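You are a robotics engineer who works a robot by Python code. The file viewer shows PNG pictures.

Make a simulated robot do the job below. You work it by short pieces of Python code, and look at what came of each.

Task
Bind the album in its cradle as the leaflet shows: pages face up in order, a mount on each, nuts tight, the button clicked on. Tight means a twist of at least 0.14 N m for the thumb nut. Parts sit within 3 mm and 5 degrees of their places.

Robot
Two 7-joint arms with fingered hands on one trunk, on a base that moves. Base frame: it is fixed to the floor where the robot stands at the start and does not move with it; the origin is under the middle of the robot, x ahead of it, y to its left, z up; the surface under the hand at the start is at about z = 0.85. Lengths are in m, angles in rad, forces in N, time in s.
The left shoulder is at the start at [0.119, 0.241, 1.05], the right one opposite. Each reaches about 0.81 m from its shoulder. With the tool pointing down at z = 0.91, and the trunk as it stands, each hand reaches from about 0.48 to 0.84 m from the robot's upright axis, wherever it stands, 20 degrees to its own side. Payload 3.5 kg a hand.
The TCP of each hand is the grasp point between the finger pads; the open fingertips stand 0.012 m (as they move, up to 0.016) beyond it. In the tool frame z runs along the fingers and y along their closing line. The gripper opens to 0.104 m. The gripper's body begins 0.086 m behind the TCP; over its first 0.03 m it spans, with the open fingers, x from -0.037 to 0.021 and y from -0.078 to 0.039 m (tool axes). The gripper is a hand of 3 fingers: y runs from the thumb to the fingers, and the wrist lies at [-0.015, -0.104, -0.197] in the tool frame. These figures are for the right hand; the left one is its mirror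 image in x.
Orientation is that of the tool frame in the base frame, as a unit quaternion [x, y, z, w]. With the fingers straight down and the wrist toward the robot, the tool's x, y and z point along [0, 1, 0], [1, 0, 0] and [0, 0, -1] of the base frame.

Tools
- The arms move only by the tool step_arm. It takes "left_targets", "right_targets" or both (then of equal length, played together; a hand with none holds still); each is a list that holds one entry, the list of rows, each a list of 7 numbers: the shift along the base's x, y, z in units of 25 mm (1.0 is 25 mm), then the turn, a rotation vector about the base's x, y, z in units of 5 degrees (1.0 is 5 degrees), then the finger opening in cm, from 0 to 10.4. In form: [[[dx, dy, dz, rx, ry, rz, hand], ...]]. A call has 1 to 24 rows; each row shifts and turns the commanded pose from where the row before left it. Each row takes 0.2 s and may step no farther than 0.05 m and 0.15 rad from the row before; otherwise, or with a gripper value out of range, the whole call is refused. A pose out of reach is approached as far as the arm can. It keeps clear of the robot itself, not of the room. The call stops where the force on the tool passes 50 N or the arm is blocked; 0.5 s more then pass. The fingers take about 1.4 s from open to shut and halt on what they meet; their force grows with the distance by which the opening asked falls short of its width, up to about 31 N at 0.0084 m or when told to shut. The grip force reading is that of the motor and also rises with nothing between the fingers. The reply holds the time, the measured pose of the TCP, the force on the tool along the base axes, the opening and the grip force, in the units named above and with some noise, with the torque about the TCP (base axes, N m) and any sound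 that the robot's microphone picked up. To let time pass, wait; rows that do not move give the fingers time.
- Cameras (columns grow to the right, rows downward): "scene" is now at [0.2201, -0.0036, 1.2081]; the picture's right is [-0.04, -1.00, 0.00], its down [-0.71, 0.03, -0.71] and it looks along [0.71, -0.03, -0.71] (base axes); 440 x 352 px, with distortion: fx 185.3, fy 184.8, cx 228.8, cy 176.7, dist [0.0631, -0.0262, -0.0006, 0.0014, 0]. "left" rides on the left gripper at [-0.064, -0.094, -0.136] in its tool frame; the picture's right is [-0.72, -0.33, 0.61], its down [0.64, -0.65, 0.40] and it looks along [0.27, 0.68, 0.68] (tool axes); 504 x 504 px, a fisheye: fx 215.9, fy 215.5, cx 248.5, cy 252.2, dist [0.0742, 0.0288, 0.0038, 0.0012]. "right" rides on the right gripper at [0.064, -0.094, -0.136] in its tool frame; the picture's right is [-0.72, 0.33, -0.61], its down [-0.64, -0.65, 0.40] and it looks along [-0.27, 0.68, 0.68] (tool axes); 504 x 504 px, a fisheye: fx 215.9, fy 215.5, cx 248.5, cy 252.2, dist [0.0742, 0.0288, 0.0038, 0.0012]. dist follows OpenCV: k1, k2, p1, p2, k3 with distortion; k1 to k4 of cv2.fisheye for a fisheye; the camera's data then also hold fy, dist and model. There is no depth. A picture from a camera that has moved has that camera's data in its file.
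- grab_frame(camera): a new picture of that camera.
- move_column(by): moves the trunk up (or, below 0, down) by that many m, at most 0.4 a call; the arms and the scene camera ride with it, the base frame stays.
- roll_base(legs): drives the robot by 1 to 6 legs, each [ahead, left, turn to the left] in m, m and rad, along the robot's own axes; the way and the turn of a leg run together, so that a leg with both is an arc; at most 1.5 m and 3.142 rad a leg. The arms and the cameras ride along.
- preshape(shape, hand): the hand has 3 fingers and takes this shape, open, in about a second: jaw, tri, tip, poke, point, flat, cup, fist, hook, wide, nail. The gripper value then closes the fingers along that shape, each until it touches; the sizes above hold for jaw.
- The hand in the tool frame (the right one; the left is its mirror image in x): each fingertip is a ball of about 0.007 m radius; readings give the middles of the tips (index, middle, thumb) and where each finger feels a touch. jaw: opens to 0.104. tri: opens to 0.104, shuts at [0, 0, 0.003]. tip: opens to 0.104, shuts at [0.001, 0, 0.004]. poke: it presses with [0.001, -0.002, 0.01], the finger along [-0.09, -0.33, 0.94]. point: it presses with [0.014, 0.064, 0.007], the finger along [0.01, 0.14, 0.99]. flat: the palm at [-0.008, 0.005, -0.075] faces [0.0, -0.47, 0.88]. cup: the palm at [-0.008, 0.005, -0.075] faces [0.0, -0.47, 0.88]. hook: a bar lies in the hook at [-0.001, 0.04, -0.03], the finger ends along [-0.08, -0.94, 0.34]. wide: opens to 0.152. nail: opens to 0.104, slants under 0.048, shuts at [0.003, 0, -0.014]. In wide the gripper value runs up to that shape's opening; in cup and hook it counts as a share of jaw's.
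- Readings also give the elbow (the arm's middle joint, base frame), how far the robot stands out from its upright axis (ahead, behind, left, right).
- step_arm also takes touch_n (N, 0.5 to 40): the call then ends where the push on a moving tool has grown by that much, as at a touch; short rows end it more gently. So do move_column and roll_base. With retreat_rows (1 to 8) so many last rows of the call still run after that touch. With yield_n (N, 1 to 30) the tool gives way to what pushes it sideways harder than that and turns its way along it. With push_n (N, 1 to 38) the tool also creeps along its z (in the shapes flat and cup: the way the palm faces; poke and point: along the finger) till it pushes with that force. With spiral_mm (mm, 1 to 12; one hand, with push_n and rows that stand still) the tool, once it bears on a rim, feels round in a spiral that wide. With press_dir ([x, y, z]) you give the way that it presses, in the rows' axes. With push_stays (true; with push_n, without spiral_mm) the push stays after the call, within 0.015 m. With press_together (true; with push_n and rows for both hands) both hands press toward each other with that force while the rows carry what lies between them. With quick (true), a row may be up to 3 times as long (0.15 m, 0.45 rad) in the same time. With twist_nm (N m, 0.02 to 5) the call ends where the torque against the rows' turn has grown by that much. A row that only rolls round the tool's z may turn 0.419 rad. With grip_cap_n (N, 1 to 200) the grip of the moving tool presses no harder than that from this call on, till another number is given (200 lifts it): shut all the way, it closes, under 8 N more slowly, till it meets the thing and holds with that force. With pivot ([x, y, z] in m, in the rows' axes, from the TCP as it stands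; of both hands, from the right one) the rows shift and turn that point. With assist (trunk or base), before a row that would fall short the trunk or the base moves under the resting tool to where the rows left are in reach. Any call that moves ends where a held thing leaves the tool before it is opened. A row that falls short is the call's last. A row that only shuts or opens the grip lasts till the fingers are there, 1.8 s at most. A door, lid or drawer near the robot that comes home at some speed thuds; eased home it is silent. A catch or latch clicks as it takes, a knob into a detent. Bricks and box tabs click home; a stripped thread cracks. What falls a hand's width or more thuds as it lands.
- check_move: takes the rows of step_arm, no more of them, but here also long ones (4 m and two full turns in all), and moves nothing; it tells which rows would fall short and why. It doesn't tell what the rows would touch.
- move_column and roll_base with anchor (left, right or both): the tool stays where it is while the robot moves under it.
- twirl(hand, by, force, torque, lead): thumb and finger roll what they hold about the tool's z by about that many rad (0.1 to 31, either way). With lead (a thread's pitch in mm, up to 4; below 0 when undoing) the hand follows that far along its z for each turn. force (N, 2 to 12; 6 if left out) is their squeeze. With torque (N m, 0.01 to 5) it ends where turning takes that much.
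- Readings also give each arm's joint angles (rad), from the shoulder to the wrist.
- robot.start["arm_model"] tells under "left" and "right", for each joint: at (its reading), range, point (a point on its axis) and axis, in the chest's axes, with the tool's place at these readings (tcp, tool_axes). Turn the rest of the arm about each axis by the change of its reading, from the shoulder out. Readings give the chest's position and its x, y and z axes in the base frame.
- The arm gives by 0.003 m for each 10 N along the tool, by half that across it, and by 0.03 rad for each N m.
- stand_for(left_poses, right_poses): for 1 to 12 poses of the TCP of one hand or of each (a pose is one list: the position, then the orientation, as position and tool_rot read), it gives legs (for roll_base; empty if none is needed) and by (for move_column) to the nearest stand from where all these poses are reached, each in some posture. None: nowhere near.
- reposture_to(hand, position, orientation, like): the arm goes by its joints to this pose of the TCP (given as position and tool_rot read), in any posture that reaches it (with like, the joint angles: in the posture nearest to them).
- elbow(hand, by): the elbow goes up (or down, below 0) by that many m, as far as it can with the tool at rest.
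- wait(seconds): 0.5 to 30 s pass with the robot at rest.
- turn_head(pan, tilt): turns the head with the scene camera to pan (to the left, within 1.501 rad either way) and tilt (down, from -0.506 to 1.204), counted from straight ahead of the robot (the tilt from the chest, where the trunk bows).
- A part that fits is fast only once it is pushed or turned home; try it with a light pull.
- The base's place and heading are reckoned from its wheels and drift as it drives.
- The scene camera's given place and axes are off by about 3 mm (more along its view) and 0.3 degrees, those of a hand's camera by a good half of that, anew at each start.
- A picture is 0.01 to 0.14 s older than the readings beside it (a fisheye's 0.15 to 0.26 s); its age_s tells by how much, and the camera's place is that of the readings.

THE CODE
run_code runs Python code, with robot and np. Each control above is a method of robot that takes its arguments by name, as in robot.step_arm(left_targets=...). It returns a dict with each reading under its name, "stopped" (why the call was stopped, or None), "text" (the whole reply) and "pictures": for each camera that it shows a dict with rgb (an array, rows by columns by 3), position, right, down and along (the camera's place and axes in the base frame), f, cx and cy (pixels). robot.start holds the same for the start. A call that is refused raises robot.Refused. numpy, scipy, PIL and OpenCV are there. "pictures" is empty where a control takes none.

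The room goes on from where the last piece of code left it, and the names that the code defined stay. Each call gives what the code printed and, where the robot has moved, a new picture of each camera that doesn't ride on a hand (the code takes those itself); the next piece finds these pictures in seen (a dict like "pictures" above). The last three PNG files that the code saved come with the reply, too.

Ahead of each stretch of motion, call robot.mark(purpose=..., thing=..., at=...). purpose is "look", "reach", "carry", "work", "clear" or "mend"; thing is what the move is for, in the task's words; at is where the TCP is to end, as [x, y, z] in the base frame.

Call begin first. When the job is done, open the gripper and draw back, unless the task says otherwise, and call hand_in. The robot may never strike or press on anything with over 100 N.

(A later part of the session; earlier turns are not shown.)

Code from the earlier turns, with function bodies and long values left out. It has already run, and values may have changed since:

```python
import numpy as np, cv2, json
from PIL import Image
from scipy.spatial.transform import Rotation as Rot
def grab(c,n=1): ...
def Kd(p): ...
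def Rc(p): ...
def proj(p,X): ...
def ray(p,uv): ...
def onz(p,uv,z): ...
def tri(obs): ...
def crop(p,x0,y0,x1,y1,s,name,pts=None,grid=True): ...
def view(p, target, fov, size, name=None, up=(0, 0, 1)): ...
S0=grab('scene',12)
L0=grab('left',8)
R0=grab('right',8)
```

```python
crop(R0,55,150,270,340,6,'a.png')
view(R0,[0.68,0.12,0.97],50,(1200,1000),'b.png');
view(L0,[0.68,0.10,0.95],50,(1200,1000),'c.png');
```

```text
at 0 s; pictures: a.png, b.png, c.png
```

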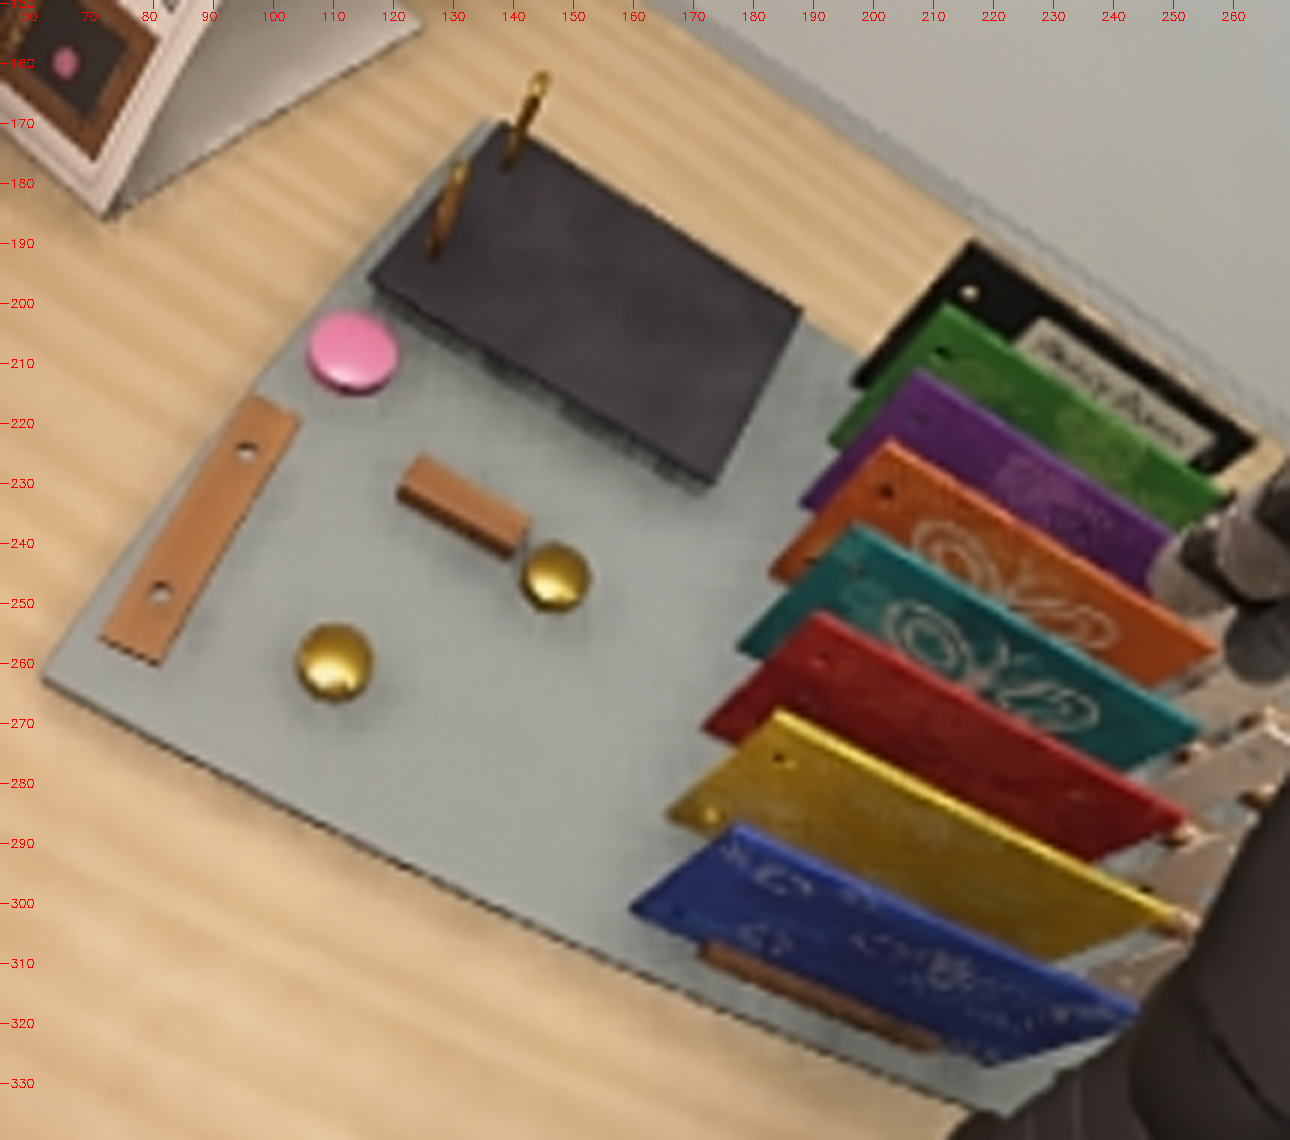

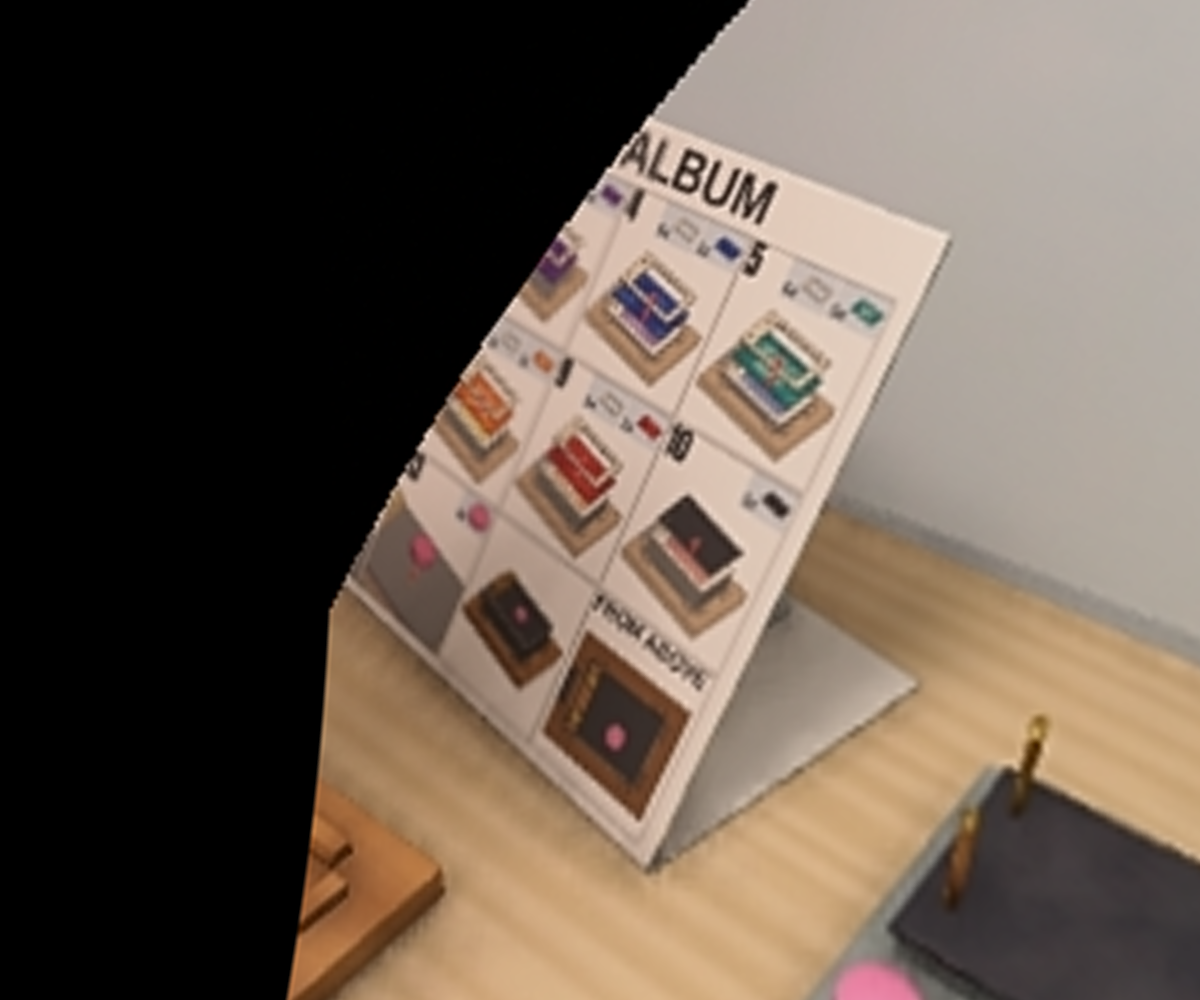

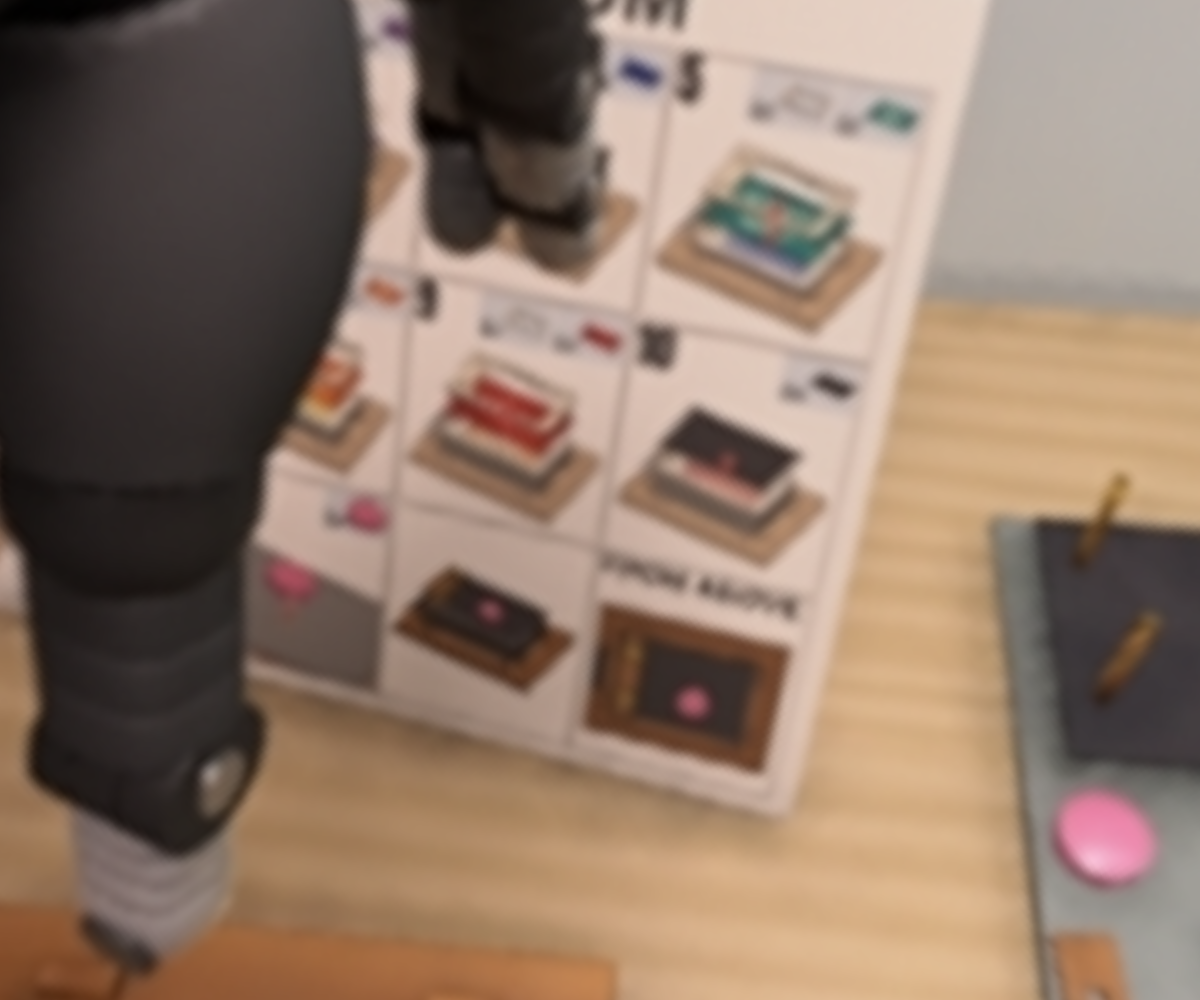

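```python
np.set_printoptions(precision=4,suppress=True,linewidth=150)
def cp(x0,y0,s): return lambda X,Y: np.array([x0+X/s-.5,y0+Y/s-.5])
s_=cp(225,70,7); l_=cp(315,70,6); r_=cp(55,150,6)
D={'mat_nl':((342,940),(724,1272),(41,680)),'mat_fl':((64,443),(48,872),(490,117)),
'cov_fl':((96,414),(70,834),(503,122)),'cov_fr':((404,368),(280,568),(803,311)),'cov_nr':((523,488),(503,637),(713,483)),'cov_nl':((172,542),(283,940),(367,277)),
'pf_top':((150,317),(84,746),(543,75)),'pf_base':((143,432),(130,826),(507,166)),'pn_top':((203,391),(210,799),(461,163)),'pn_base':((190,508),(250,886),(432,256)),
'button':((225,601),(359,963),(352,351)),'nutA':((525,617),(620,782),(555,577)),'nutB':((497,765),(728,981),(335,662)),
'sh_f':((259,703),(478,1060),(247,452)),'sh_n':((343,819),(645,1143),(161,592))}
names='black green purple orange teal red yellow blue'.split()
TL=zip([(535,163),(583,204),(637,246),(697,290),(765,337),(840,391),(928,450),(1028,516)],[(276,347),(364,365),(456,378),(554,400),(664,422),(781,450),(905,484),(1042,520)],[(972,240),(944,303),(918,368),(888,440),(852,523),(817,612),(777,710),(735,824)])
TR=zip([(850,121),(905,164),(973,198),(1046,234),(1126,277),(1222,323),(1326,380),(1442,440)],[(461,117),(545,130),(636,134),(735,141),(839,150),(952,158),None,None],[(1258,441),None,None,(1217,650),(1203,729),(1186,818),(1178,912),(1143,1008)])
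BL=zip([(470,390),(514,432),(559,474),(608,521),(661,573),(721,632),(785,697),(861,768)],[(340,538),(417,556),(499,578),(584,606),(675,635),(773,670),(876,706),(985,748)],[(850,383),(828,441),(799,503),(769,574),(736,648),(700,727),(666,815),(629,908)])
for n,a in zip(names,TL): D[n+'_tl']=a
for n,a in zip(names,TR): D[n+'_tr']=a
for n,a in zip(names,BL): D[n+'_bl']=a
P={}
for k,v in D.items():
    obs=[(p,f(*q)) for p,f,q in zip((S0,L0,R0),(s_,l_,r_),v) if q]
    X,e=tri(obs); P[k]=X; print(k,X,e)
s2=cp(65,170,8); l2=cp(265,295,7)
for k,(a,b) in {'cr_fr':((1087,96),(573,97)),'cr_nr':((1215,640),(1074,545)),'cr_nl':((63,968),(424,1116)),'cr_fl':((256,257),(66,613))}.items():
    X,e=tri([(S0,s2(*a)),(L0,l2(*b))]); P[k]=X; print(k,X,e)
```

```text
mat_nl [ 0.4797 -0.1193  0.8548] [array([-0.1, -0.3]), array([0.8, 1.2]), array([ 1. , -0.5])]
mat_fl [ 0.7927 -0.0467  0.8559] [array([ 0.2, -0.4]), array([-0.4,  0.5]), array([-0. ,  0.5])]
cov_fl [ 0.779  -0.0618  0.8788] [array([ 0.5, -0.2]), array([-0. ,  1.2]), array([ 0.5, -0.4])]
cov_fr [ 0.8153 -0.2198  0.8784] [array([ 0.4, -0.2]), array([-0.1,  0.9]), array([ 0.4, -0.3])]
cov_nr [ 0.7064 -0.2454  0.8781] [array([ 0.2, -0.1]), array([0.3, 0.9]), array([ 0.6, -0.5])]
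cov_nl [ 0.6687 -0.0872  0.8811] [array([1.2, 0.1]), array([-0.5,  1.4]), array([ 0.5, -0.9])]
pf_top [ 0.7582 -0.0816  0.938 ] [array([ 0.5, -0.2]), array([-0.1,  1.1]), array([ 0.5, -0.3])]
pf_base [ 0.7593 -0.0819  0.8804] [array([ 0.4, -0.2]), array([0., 1.]), array([ 0.5, -0.3])]
pn_top [ 0.6967 -0.0961  0.9374] [array([ 0.4, -0.5]), array([0.3, 1.8]), array([ 1. , -0.4])]
pn_base [ 0.6977 -0.0963  0.8793] [array([ 0.4, -0.2]), array([0.1, 1.1]), array([ 0.6, -0.4])]
button [ 0.6461 -0.1048  0.8683] [array([ 0.3, -0.3]), array([0.2, 1.3]), array([ 0.7, -0.3])]
nutA [ 0.6297 -0.2249  0.8681] [array([ 0.1, -0.3]), array([0.3, 1.1]), array([ 0.7, -0.3])]
nutB [ 0.5474 -0.1888  0.8672] [array([ 0. , -0.4]), array([0.5, 1.3]), array([ 0.9, -0.3])]
sh_f [ 0.5871 -0.1093  0.8645] [array([ 0.2, -0.3]), array([0.4, 1.4]), array([ 0.9, -0.4])]
sh_n [ 0.5261 -0.1283  0.8643] [array([-0.1, -0.5]), array([0.5, 1.4]), array([ 0.9, -0.2])]
black_tl [ 0.818  -0.2581  0.975 ] [array([ 0.3, -0.1]), array([0. , 0.7]), array([ 0.3, -0.3])]
green_tl [ 0.779  -0.2676  0.9721] [array([ 0.4, -0. ]), array([-0. ,  0.6]), array([ 0.3, -0.4])]
purple_tl [ 0.7418 -0.2778  0.9707] [array([ 0.5, -0.3]), array([-0.1,  1. ]), array([ 0.4, -0.2])]
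orange_tl [ 0.7039 -0.2871  0.9693] [array([ 0.2, -0.2]), array([0.1, 0.7]), array([ 0.3, -0.2])]
teal_tl [ 0.6637 -0.2959  0.9697] [array([ 0.3, -0.2]), array([0.2, 0.9]), array([ 0.5, -0.5])]
red_tl [ 0.6253 -0.3052  0.9689] [array([ 0.2, -0.2]), array([0.2, 0.8]), array([ 0.4, -0.3])]
yellow_tl [ 0.5864 -0.3139  0.969 ] [array([-0.3, -0.2]), array([0.6, 0.5]), array([ 0.5, -0.2])]
blue_tl [ 0.5471 -0.3233  0.9693] [array([-0.4,  0. ]), array([0.8, 0.4]), array([ 0.6, -0.5])]
black_tr [ 0.8543 -0.4158  0.9745] [array([ 0.1, -0. ]), array([0.2, 0.4]), array([ 0.2, -0.2])]
green_tr [ 0.8205 -0.4277  0.9675] [array([ 0.1, -0.1]), array([-0.1,  0.1])]
purple_tr [ 0.7814 -0.437   0.9677] [array([ 0.1, -0.1]), array([-0.1,  0.1])]
orange_tr [ 0.7382 -0.4424  0.9697] [array([0.3, 0.2]), array([0.3, 0.5]), array([ 0.4, -0.7])]
teal_tr [ 0.6998 -0.4511  0.9694] [array([0.4, 0.1]), array([0.2, 0.7]), array([ 0.4, -0.7])]
red_tr [ 0.6596 -0.4594  0.9708] [array([ 0.2, -0.1]), array([0.6, 1.1]), array([ 0.8, -0.8])]
yellow_tr [ 0.6227 -0.4719  0.9677] [array([-0., -0.]), array([-0.,  0.])]
blue_tr [ 0.5777 -0.4712  0.9726] [array([-0.6, -0.4]), array([0. , 0.7])]
black_bl [ 0.8187 -0.258   0.8617] [array([0.4, 0.1]), array([0.3, 0.9]), array([ 0.6, -0.8])]
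green_bl [ 0.7815 -0.2694  0.8602] [array([ 0.3, -0.1]), array([0.2, 1. ]), array([ 0.5, -0.5])]
purple_bl [ 0.7411 -0.278   0.8619] [array([ 0.4, -0.2]), array([0.1, 1. ]), array([ 0.5, -0.5])]
orange_bl [ 0.7026 -0.2876  0.8607] [array([0.3, 0.1]), array([0.3, 0.8]), array([ 0.6, -0.7])]
teal_bl [ 0.6636 -0.2964  0.8607] [array([0.3, 0. ]), array([0.4, 0.9]), array([ 0.6, -0.8])]
red_bl [ 0.6239 -0.3047  0.8609] [array([ 0.1, -0.1]), array([0.4, 0.9]), array([ 0.6, -0.5])]
yellow_bl [ 0.586  -0.3146  0.8592] [array([ 0.3, -0.2]), array([0.3, 1. ]), array([ 0.6, -0.5])]
blue_bl [ 0.5469 -0.3237  0.8593] [array([ 0.1, -0.2]), array([0.3, 0.8]), array([ 0.5, -0.3])]
cr_fr [0.5493 0.0525 0.8648] [array([ 0.8, -0.1]), array([-0.7,  0.6])]
cr_nr [0.3733 0.0117 0.8613] [array([ 0.8, -0.1]), array([-0.7,  0.5])]
cr_nl [0.3195 0.2393 0.8622] [array([ 2.6, -0.7]), array([-1.1,  1.2])]
cr_fl [0.4974 0.2811 0.8637] [array([ 1.9, -0.1]), array([-1.1,  1. ])]
at 0 s; pictures: none, as the robot has not moved
```

```python
import time
robot.mark(purpose='look',thing='mounts',at=[0.4676,-0.3393,1.1844])
r=robot.turn_head(pan=-0.70,tilt=0.45); print(r['text'])
S1=grab('scene',10)
crop(S1,0,0,440,352,3,'a.png')
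crop(S1,170,130,370,280,7,'b.png')
print(onz(S0,np.array([[1318,712],[700,905],[280,1054],[160,478],[5,750],[180,520],[657,498]])/3-.5,0.852))
```

```text
time: 1.4
left_position: [0.5007, 0.0744, 1.184]
left_tool_rot: [0.707, 0.707, 0.0, 0.0]
left_contact_force: [0.1, 0.8, 0.9]
left_moment: [0.02, -0.03, 0.0]
left_opening: 0.1039
left_finger_force: 0.0
left_shape: jaw
left_fingertips: [[-0.0054, 0.0586, 0.0042], [0.0114, 0.0593, 0.0038], [0.0001, -0.0581, 0.0018]]
left_joint angles: [2.395, 0.318, -1.093, 1.534, 1.443, -2.011, 1.164]
left_elbow: [0.3627, 0.3086, 1.2134]
right_position: [0.4676, -0.3393, 1.1844]
right_tool_rot: [0.707, 0.707, 0.0, 0.0]
right_contact_force: [0.3, -0.9, 0.3]
right_moment: [-0.01, -0.05, 0.03]
right_opening: 0.1039
right_finger_force: 0.1
right_shape: jaw
right_fingertips: [[0.0057, 0.0582, 0.0033], [-0.0109, 0.0597, 0.0031], [0.0003, -0.0593, 0.0023]]
right_joint angles: [2.409, 1.025, -1.058, 1.695, 1.578, -2.011, 0.658]
right_elbow: [0.2628, -0.4891, 1.1546]
trunk travel left (down, up): [-0.15, 0.604]
robot x, y, heading: [-0.0029, -0.0025, 0.003]
stands out: [0.577, 0.24, 0.383, 0.558]
chest position: [0.0996, -0.0003, 1.0556]
chest axes: [[0.9606, 0.0, -0.2779], [0.0, 1.0, 0.0], [0.2779, 0.0, 0.9606]]
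head pan, tilt: [-0.702, 0.452]
[[ 0.3878 -0.4285  0.852 ]
 [ 0.293  -0.0131  0.852 ]
 [ 0.245   0.1828  0.852 ]
 [ 0.6719  0.4887  0.852 ]
 [ 0.3981  0.4238  0.852 ]
 [ 0.6107  0.4357  0.852 ]
 [ 0.6234  0.0084  0.852 ]]
at 1 s; pictures: scene, a.png, b.png
```

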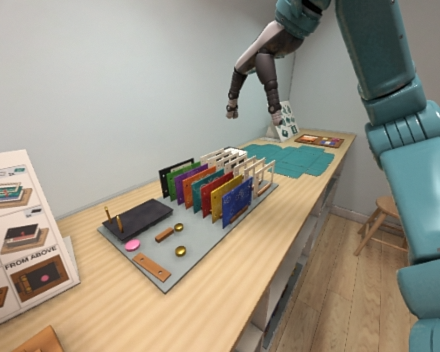

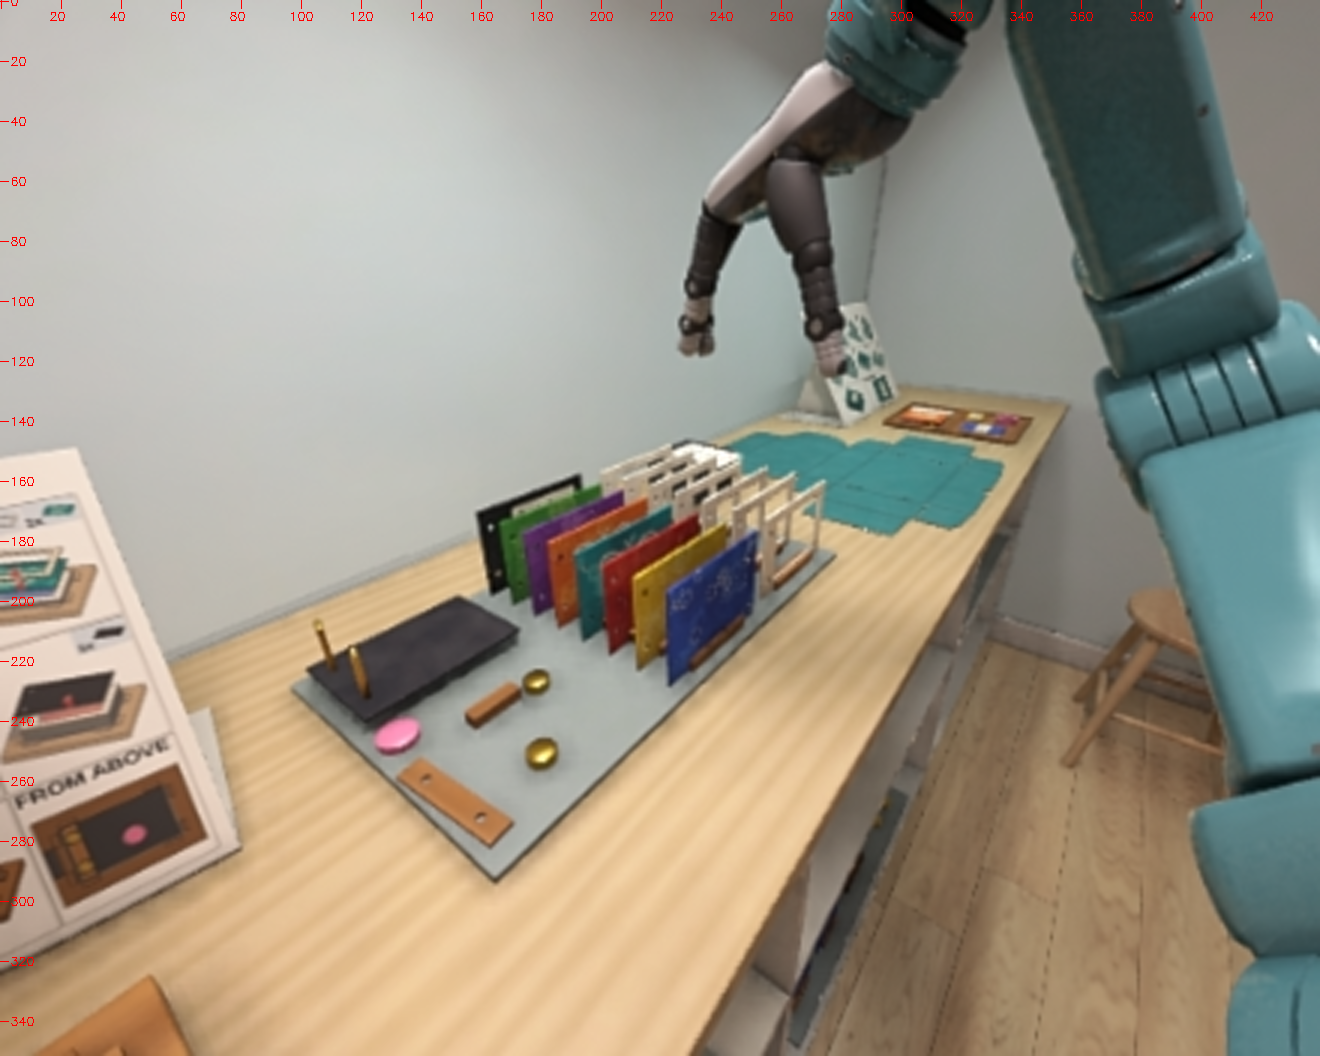

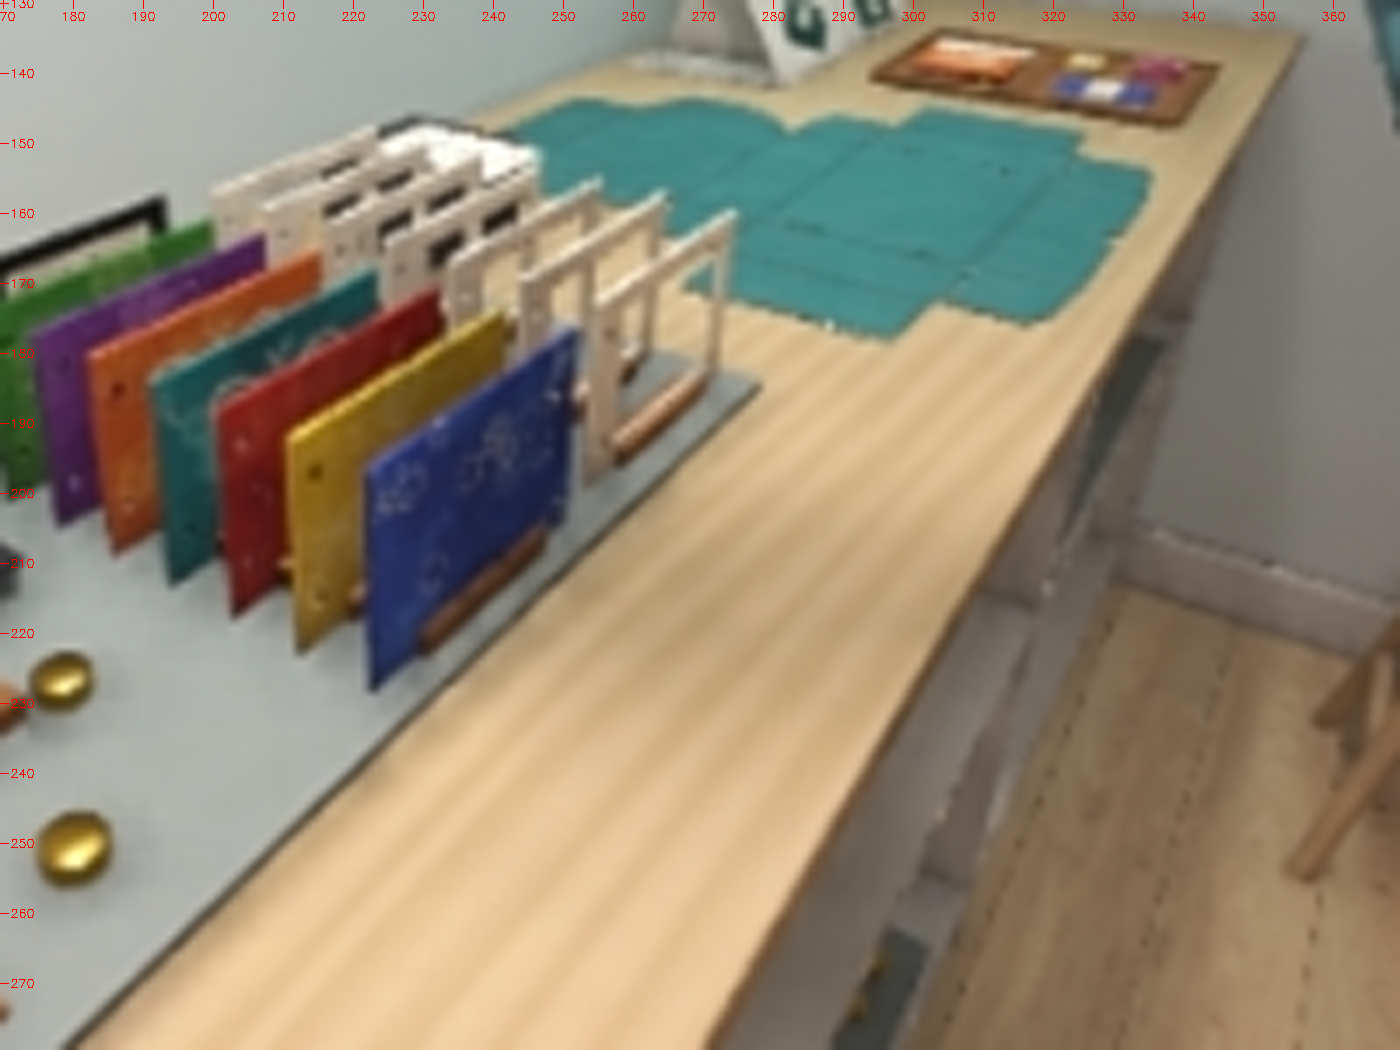

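```python
AM=robot.start['arm_model']
def rodr(a,t):
    K=np.array([[0,-a[2],a[1]],[a[2],0,-a[0]],[-a[1],a[0],0]]); return np.eye(3)+np.sin(t)*K+(1-np.cos(t))*K@K
ARM={}
for h in('left','right'):
    m=AM[h]; ax=np.array(m['axis'],float); ax/=np.linalg.norm(ax,axis=1)[:,None]
    T=np.array(m['tool_axes']).T; U,_,V=np.linalg.svd(T)
    ARM[h]=dict(at=np.array(m['at']),rng=np.array(m['range']),pt=np.array(m['point']),ax=ax,tcp=np.array(m['tcp']),R=U@V)
def fk(h,q,ch,jac=False):
    A=ARM[h]; R=ch[1].copy(); t=ch[0].copy(); pts=[];axs=[]
    for i in range(7):
        pts.append(R@A['pt'][i]+t); axs.append(R@A['ax'][i])
        Ri=rodr(A['ax'][i],q[i]-A['at'][i]); t=t+R@(A['pt'][i]-Ri@A['pt'][i]); R=R@Ri
    p=R@A['tcp']+t; Rt=R@A['R']; pts=np.array(pts); axs=np.array(axs)
    if jac: return p,Rt,pts,np.vstack([np.cross(axs,p-pts).T,axs.T])
    return p,Rt,pts
def chest(r):
    M=np.array(r['chest axes']).T; U,_,V=np.linalg.svd(M); return (np.array(r['chest position'],float),U@V)
def ik(h,p,R,ch,q0,it=60,center=0.0):
    q=np.array(q0,float); rng=ARM[h]['rng']; mid=rng.mean(1); half=(rng[:,1]-rng[:,0])/2
    for k in range(it):
        pp,RR,pts,J=fk(h,q,ch,True)
        e=np.r_[p-pp,0.25*cv2.Rodrigues(R@RR.T)[0].ravel()]; J[3:]*=0.25
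        if np.linalg.norm(e)<2e-4 and (center==0 or k>it-3): break
        w=np.ones(7)
        for _ in range(3):
            Jw=J*w; Ji=Jw.T@np.linalg.inv(Jw@Jw.T+2e-4*np.eye(6)); dq=Ji@e
            if center and k<it-6:
                g=-center*((q-mid)/half)**5; dq=dq+(np.diag(w)-Ji@Jw)@g
            bad=((q<=rng[:,0]+1e-6)&(dq<0))|((q>=rng[:,1]-1e-6)&(dq>0))
            if not bad.any(): break
            w[bad]=0
        dq*=min(1,0.4/max(np.abs(dq).max(),1e-9)); q=np.clip(q+dq,rng[:,0],rng[:,1])
    pp,RR,pts=fk(h,q,ch)
    return q,np.linalg.norm(p-pp)+0.25*np.linalg.norm(cv2.Rodrigues(R@RR.T)[0]),np.minimum(q-rng[:,0],rng[:,1]-q).min()
ch0=chest(robot.start)
for h in('left','right'): print(fk(h,robot.start[h+'_joint angles'],ch0)[:2])
TH=np.radians(13.1); U_=np.array([np.cos(TH),np.sin(TH),0]); V_=np.array([-np.sin(TH),np.cos(TH),0]); Z_=np.array([0,0,1.])
TB=np.c_[U_,V_,Z_]
def tb(X): return np.array(X)@TB
def bs(X): return np.array(X,float)@TB.T
for k,v in P.items(): print(k,tb(v))
s3=cp(170,130,7)
print('mount tl',tb(onz(S1,[s3(*q) for q in [(212,192),(265,208),(323,224),(382,243),(447,263),(518,284),(592,309)]],0.969)))
print('mount tr',tb(onz(S1,[s3(*q) for q in [(375,128),(424,146),(479,158),(538,170),(600,180),(665,193),(737,212)]],0.969)))
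print('mat nr',tb(onz(S1,s3(762,386),0.855)))
X,e=tri([(S0,np.array([20+1343/7-.5,35+43/7-.5])),(R0,np.array([291/2-.5,142/2-.5])),(L0,np.array([504/2-.5,340/2-.5]))]); print('leaflet tr',tb(X),e)
```

```text
(array([0.5005, 0.074 , 1.1843]), array([[-0.0017,  1.    ,  0.0011],
       [ 1.    ,  0.0017,  0.0011],
       [ 0.0011,  0.0012, -1.    ]]))
(array([ 0.4684, -0.3391,  1.1836]), array([[-0.0007,  1.    , -0.0011],
       [ 1.    ,  0.0007, -0.0015],
       [-0.0015, -0.0012, -1.    ]]))
mat_nl [ 0.4402 -0.2249  0.8548]
mat_fl [ 0.7615 -0.2251  0.8559]
cov_fl [ 0.7447 -0.2368  0.8788]
cov_fr [ 0.7443 -0.3988  0.8784]
cov_nr [ 0.6324 -0.3991  0.8781]
cov_nl [ 0.6316 -0.2365  0.8811]
pf_top [ 0.7199 -0.2513  0.938 ]
pf_base [ 0.721  -0.2519  0.8804]
pn_top [ 0.6568 -0.2516  0.9374]
pn_base [ 0.6577 -0.2519  0.8793]
button [ 0.6056 -0.2486  0.8683]
nutA [ 0.5624 -0.3618  0.8681]
nutB [ 0.4903 -0.3079  0.8672]
sh_f [ 0.5471 -0.2395  0.8645]
sh_n [ 0.4834 -0.2442  0.8643]
black_tl [ 0.7382 -0.4368  0.975 ]
green_tl [ 0.6981 -0.4372  0.9721]
purple_tl [ 0.6595 -0.4387  0.9707]
orange_tl [ 0.6205 -0.4392  0.9693]
teal_tl [ 0.5793 -0.4386  0.9697]
red_tl [ 0.5399 -0.439   0.9689]
yellow_tl [ 0.5    -0.4386  0.969 ]
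blue_tl [ 0.4595 -0.4389  0.9693]
black_tr [ 0.7378 -0.5987  0.9745]
green_tr [ 0.7022 -0.6026  0.9675]
purple_tr [ 0.6621 -0.6028  0.9677]
orange_tr [ 0.6187 -0.5982  0.9697]
teal_tr [ 0.5793 -0.598   0.9694]
red_tr [ 0.5383 -0.5969  0.9708]
yellow_tr [ 0.4996 -0.6007  0.9677]
blue_tr [ 0.4558 -0.5899  0.9726]
black_bl [ 0.7389 -0.4368  0.8617]
green_bl [ 0.7001 -0.4395  0.8602]
purple_bl [ 0.6588 -0.4388  0.8619]
orange_bl [ 0.6192 -0.4393  0.8607]
teal_bl [ 0.5792 -0.439   0.8607]
red_bl [ 0.5386 -0.4382  0.8609]
yellow_bl [ 0.4994 -0.4392  0.8592]
blue_bl [ 0.4593 -0.4392  0.8593]
cr_fr [ 0.5469 -0.0733  0.8648]
cr_nr [ 0.3662 -0.0732  0.8613]
cr_nl [0.3655 0.1607 0.8622]
cr_fl [0.5482 0.1611 0.8637]
mount tl [[ 0.7346 -0.629   0.969 ]
 [ 0.6901 -0.6279  0.969 ]
 [ 0.646  -0.6285  0.969 ]
 [ 0.6013 -0.6259  0.969 ]
 [ 0.5562 -0.6242  0.969 ]
 [ 0.5111 -0.6233  0.969 ]
 [ 0.4656 -0.6193  0.969 ]]
mount tr [[ 0.737  -0.7914  0.969 ]
 [ 0.6854 -0.779   0.969 ]
 [ 0.6416 -0.78    0.969 ]
 [ 0.598  -0.7823  0.969 ]
 [ 0.5569 -0.7887  0.969 ]
 [ 0.5137 -0.791   0.969 ]
 [ 0.4653 -0.7863  0.969 ]]
mat nr [[ 0.4424 -0.8013  0.855 ]]
leaflet tr [ 0.7499 -0.162   1.1183] [array([0.7, 0. ]), array([ 0.1, -0.2]), array([-0.4,  0.8])]
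at 1 s; pictures: none, as the robot has not moved
```

```python
def ortho(p,z,u0,u1,v0,v1,res,name=None,grid=0.05,frame=None):
    us=np.arange(u1,u0,-res); vs=np.arange(v1,v0,-res); VV,UU=np.meshgrid(vs,us)
    X=np.c_[UU.ravel(),VV.ravel(),np.full(UU.size,z)]; X=frame(X) if frame else bs(X)
    uv=proj(p,X).reshape(len(us),len(vs),2).astype(np.float32)
    im=cv2.remap(p['rgb'],uv[...,0],uv[...,1],cv2.INTER_CUBIC)
    if grid:
        for u in np.arange(np.ceil(u0/grid)*grid,u1,grid):
            y=int(round((u1-u)/res)); cv2.line(im,(0,y),(10,y),(255,0,0),1); cv2.putText(im,'%.3f'%u,(12,y+4),0,.4,(255,0,0),1)
        for v in np.arange(np.ceil(v0/grid)*grid,v1,grid):
            x=int(round((v1-v)/res)); cv2.line(im,(x,0),(x,10),(255,0,0),1); cv2.putText(im,'%.3f'%v,(x-20,22),0,.4,(255,0,0),1)
    if name: Image.fromarray(im).save(name)
    return im
view(L0,[0.25,0,0.6],80,(800,800),'a.png',up=(1,0,0)); view(R0,[0.25,-0.1,0.6],80,(800,800),'b.png',up=(1,0,0))
ortho(R0,0.866,0.43,0.77,-0.45,-0.2,0.0003,'c.png',0.02);
def pose(p,R): return list(map(float,p))+list(map(float,Rot.from_matrix(R).as_quat()))
Rdown=np.c_[V_,U_,-Z_]
for pp in ([0.9,-0.3,0.95],[0.95,-0.3,0.9],[0.8,-0.25,0.8],[0.42,0.1,0.93]):
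    r=robot.stand_for(right_poses=[pose(pp,Rdown)]); print(r['text'])
```

```text
legs: [[0.15, -0.15, 0.0], [0.0, 0.0, 0.524]]
by: 0.1
legs: [[0.15, -0.225, 0.0], [0.0, 0.0, 1.047]]
by: 0.1
legs: [[0.075, -0.15, 0.0], [0.0, 0.0, 0.262]]
by: 0.0
legs: []
by: 0.0
at 1 s; pictures: scene, a.png, b.png, c.png
```

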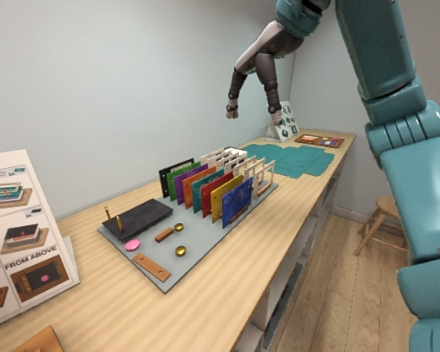

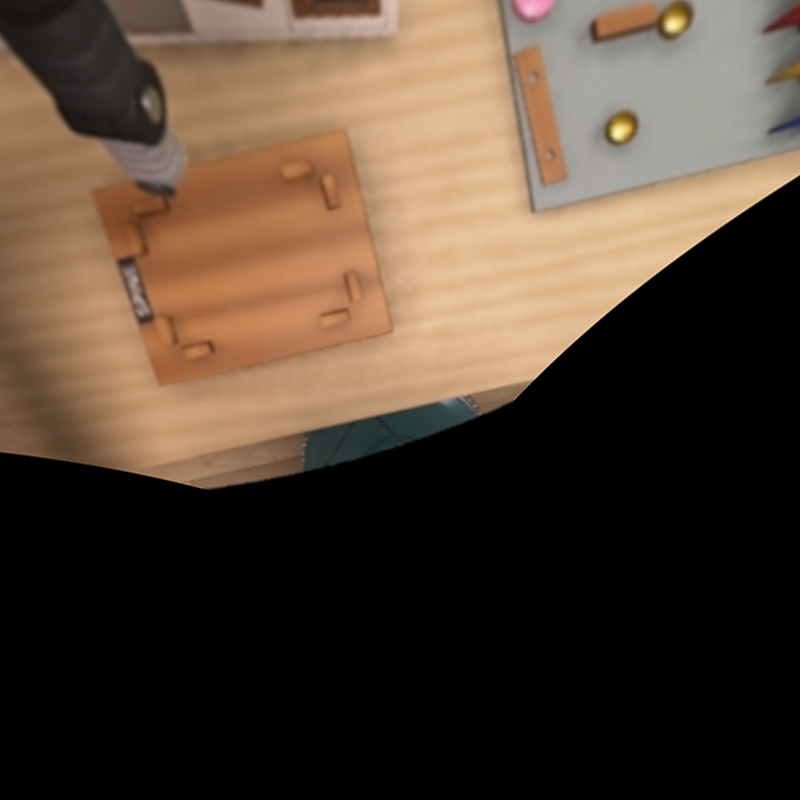

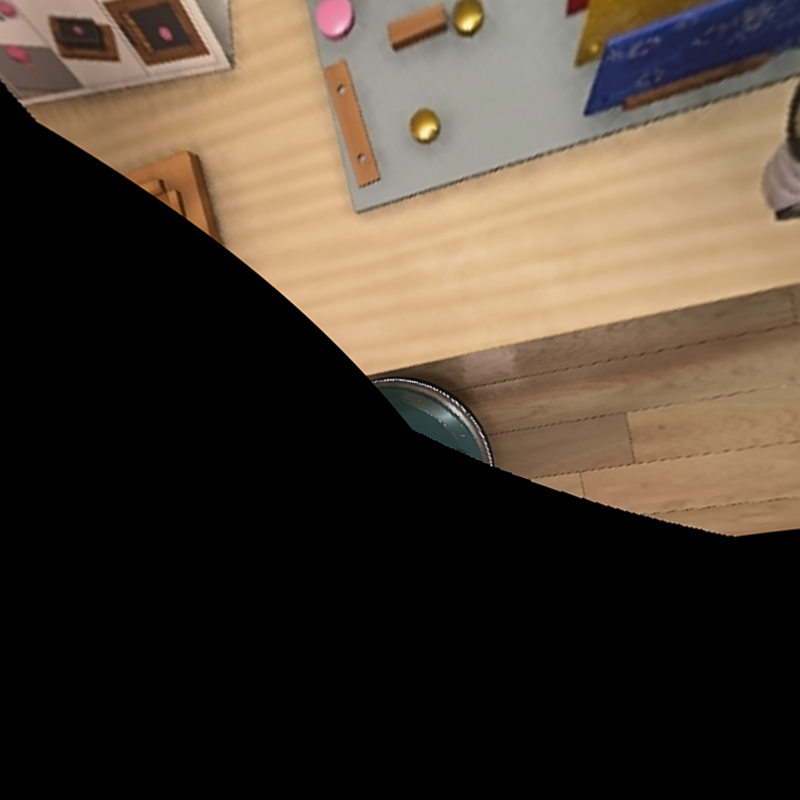

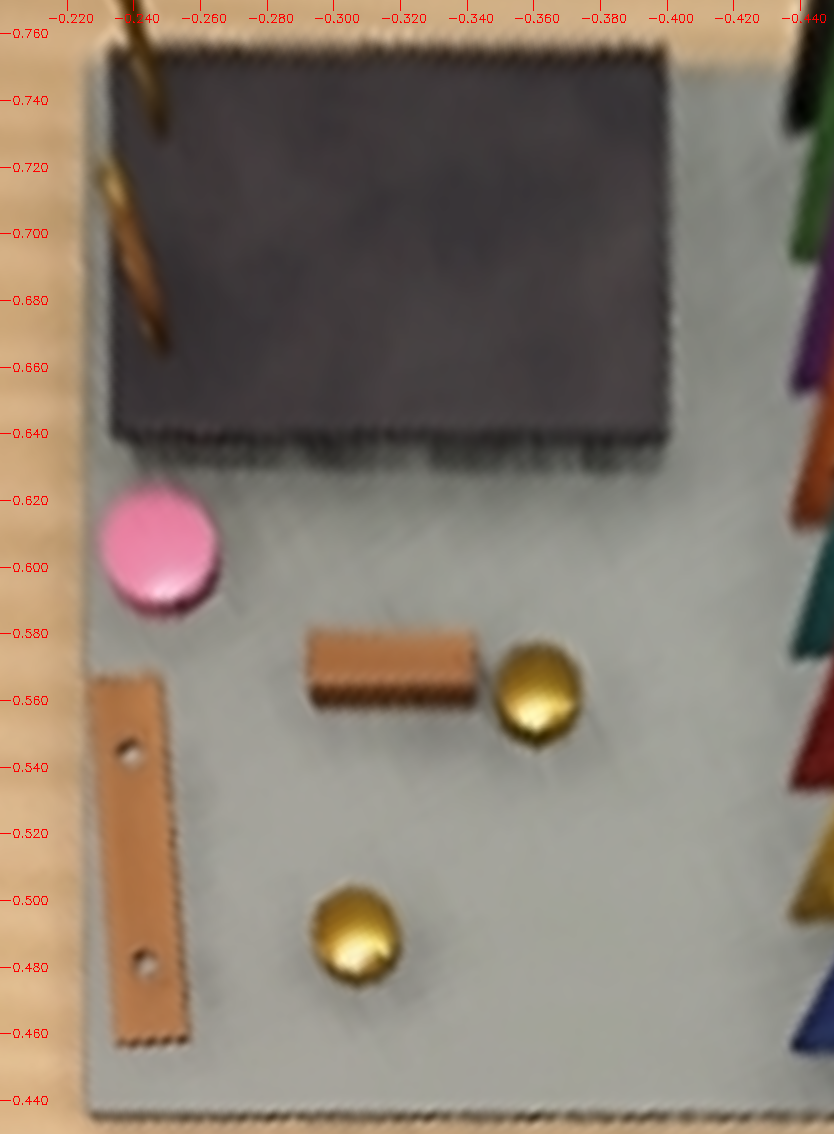

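```python
def Rz(a): return rodr(np.array([0,0,1.]),a)
def Ry(a): return rodr(np.array([0,1.,0]),a)
def Rx(a): return rodr(np.array([1.,0,0]),a)
d2r=np.radians
def chest_tb(ub,vb,hd,x=0.1024,z=1.0556,pitch=0.2816): return (np.array([ub,vb,0])+Rz(hd)@np.array([x,0,z]),Rz(hd)@Ry(pitch))
RACK=np.c_[[0,0,1.],[0,1.,0],[-1.,0,0]]
def grip(phi,a0=0.013,b0=0.008):
    z=np.array([-np.cos(phi),np.sin(phi),0]); y=np.array([0,0,-1.]); R=np.c_[np.cross(y,z),y,z]
    return np.array([0.055-b0,-0.08+a0,0])-0.0035*z,R
rs=np.random.RandomState(0)
def best(h,p,R,ch,seeds):
    out=[]
    for s in seeds:
        q,e,m=ik(h,p,R,ch,s,it=30,center=0.15); out.append((e>1e-3,-m if e<1e-3 else e,q))
    out.sort(key=lambda t:(t[0],t[1])); return out[0]
qr0=np.array(robot.start['right_joint angles']); ql0=np.array(robot.start['left_joint angles'])
def keyposes(phi):
    g,Rg=grip(phi); K={}
    for n,c in dict(mfar=(0.735,-0.705),mnear=(0.465,-0.705),pfar=(0.738,-0.519),pnear=(0.459,-0.519)).items():
        p=np.array([c[0],c[1],0.914])+RACK@g; K[n]=(p,RACK@Rg); K[n+'U']=(p+[0,0.03,0.12],RACK@Rg)
    Rp=Rx(d2r(-8))@Ry(d2r(-3)); hc=np.array([0.457,0.11,0.94]); 
    K['hov']=(hc+Rp@(g-[0,0.066,0]),Rp@Rg); K['low']=(hc-[0,0,0.04]+Rp@(g-[0,0.066,0]),Rp@Rg)
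    return K
t0=time.time()
for phi in (40,):
  K=keyposes(d2r(phi))
  print({k:np.round(v[0]+v[1]@[-0.015,-0.104,-0.197],3) for k,v in K.items()})
  for hd in (0,15,30,45):
    for vb in (-0.2,-0.27,-0.34,-0.41):
        ch=chest_tb(0.01,vb,d2r(hd)); s=''
        for k,(p,R) in K.items():
            b=best('right',p,R,ch,[qr0,[1.5,0.5,0,1,0,-1,0],[1.5,0.8,-1,1,1.5,-1,2]]); s+=' %s %s'%(k,('X%.3f'%b[1]) if b[0] else '%.2f'%-b[1])
        print(phi,hd,vb,s)
print(time.time()-t0)
```

```text
{'mfar': array([ 0.631, -0.912,  1.105]), 'mfarU': array([ 0.631, -0.882,  1.225]), 'mnear': array([ 0.361, -0.912,  1.105]), 'mnearU': array([ 0.361, -0.882,  1.225]), 'pfar': array([ 0.634, -0.726,  1.105]), 'pfarU': array([ 0.634, -0.696,  1.225]), 'pnear': array([ 0.355, -0.726,  1.105]), 'pnearU': array([ 0.355, -0.696,  1.225]), 'hov': array([ 0.642, -0.145,  1.091]), 'low': array([ 0.642, -0.145,  1.051])}
40 0 -0.2  mfar X0.118 mfarU X0.112 mnear 0.53 mnearU 0.28 pfar 0.35 pfarU X0.008 pnear 0.53 pnearU 0.60 hov X0.009 low X0.008
40 0 -0.27  mfar X0.067 mfarU X0.069 mnear 0.55 mnearU 0.52 pfar 0.85 pfarU 0.66 pnear 0.31 pnearU 0.41 hov X0.054 low X0.052
40 0 -0.34  mfar X0.022 mfarU X0.030 mnear 0.62 mnearU 0.68 pfar 0.94 pfarU 0.74 pnear 0.14 pnearU 0.28 hov X0.112 low X0.112
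40 0 -0.41  mfar 0.64 mfarU 0.44 mnear 0.47 mnearU 0.55 pfar 1.00 pfarU 0.80 pnear 0.03 pnearU 0.20 hov X0.184 low X0.175
40 15 -0.2  mfar X0.110 mfarU X0.128 mnear 0.38 mnearU 0.23 pfar 0.76 pfarU 0.52 pnear 0.35 pnearU 0.51 hov 0.40 low 0.44
40 15 -0.27  mfar X0.051 mfarU X0.061 mnear 0.45 mnearU 0.40 pfar 0.90 pfarU 0.64 pnear 0.29 pnearU 0.37 hov 0.35 low 0.40
40 15 -0.34  mfar 0.38 mfarU X0.002 mnear 0.36 mnearU 0.49 pfar 1.03 pfarU 0.72 pnear 0.07 pnearU 0.20 hov X0.024 low X0.024
40 15 -0.41  mfar 0.84 mfarU 0.57 mnear 0.37 mnearU 0.53 pfar 1.00 pfarU 0.77 pnear X0.028 pnearU 0.08 hov X0.103 low X0.103
40 30 -0.2  mfar X0.116 mfarU X0.119 mnear 0.08 mnearU 0.01 pfar 0.71 pfarU 0.37 pnear 0.28 pnearU 0.21 hov 0.52 low 0.56
40 30 -0.27  mfar X0.056 mfarU X0.062 mnear 0.22 mnearU 0.20 pfar 0.76 pfarU 0.57 pnear 0.34 pnearU 0.23 hov 0.51 low 0.55
40 30 -0.34  mfar 0.25 mfarU X0.003 mnear 0.23 mnearU 0.24 pfar 0.80 pfarU 0.68 pnear 0.14 pnearU 0.24 hov 0.47 low 0.51
40 30 -0.41  mfar 0.73 mfarU 0.45 mnear 0.31 mnearU 0.22 pfar 0.86 pfarU 0.74 pnear X0.023 pnearU 0.07 hov 0.30 low 0.32
40 45 -0.2  mfar X0.159 mfarU X0.158 mnear X0.068 mnearU X0.066 pfar 0.42 pfarU 0.35 pnear 0.24 pnearU 0.04 hov 0.54 low 0.58
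40 45 -0.27  mfar X0.094 mfarU X0.093 mnear 0.04 mnearU 0.00 pfar 0.51 pfarU 0.53 pnear 0.31 pnearU 0.15 hov 0.60 low 0.66
40 45 -0.34  mfar X0.031 mfarU X0.034 mnear 0.17 mnearU 0.03 pfar 0.45 pfarU 0.57 pnear 0.33 pnearU 0.14 hov 0.59 low 0.63
40 45 -0.41  mfar 0.58 mfarU 0.42 mnear 0.27 mnearU 0.08 pfar 0.46 pfarU 0.65 pnear 0.08 pnearU 0.14 hov 0.54 low 0.58
7.37707781791687
at 1 s; pictures: none, as the robot has not moved
```

```python
ortho(S0,0.865,0.35,0.565,-0.09,0.18,0.00022,'a.png',0.02);
ortho(L0,0.865,0.35,0.565,-0.09,0.18,0.00022,'b.png',0.02);
view(S1,bs([0.66,-0.32,0.875]),26,(1300,800),'c.png');
```

```text
at 1 s; pictures: a.png, b.png, c.png
```

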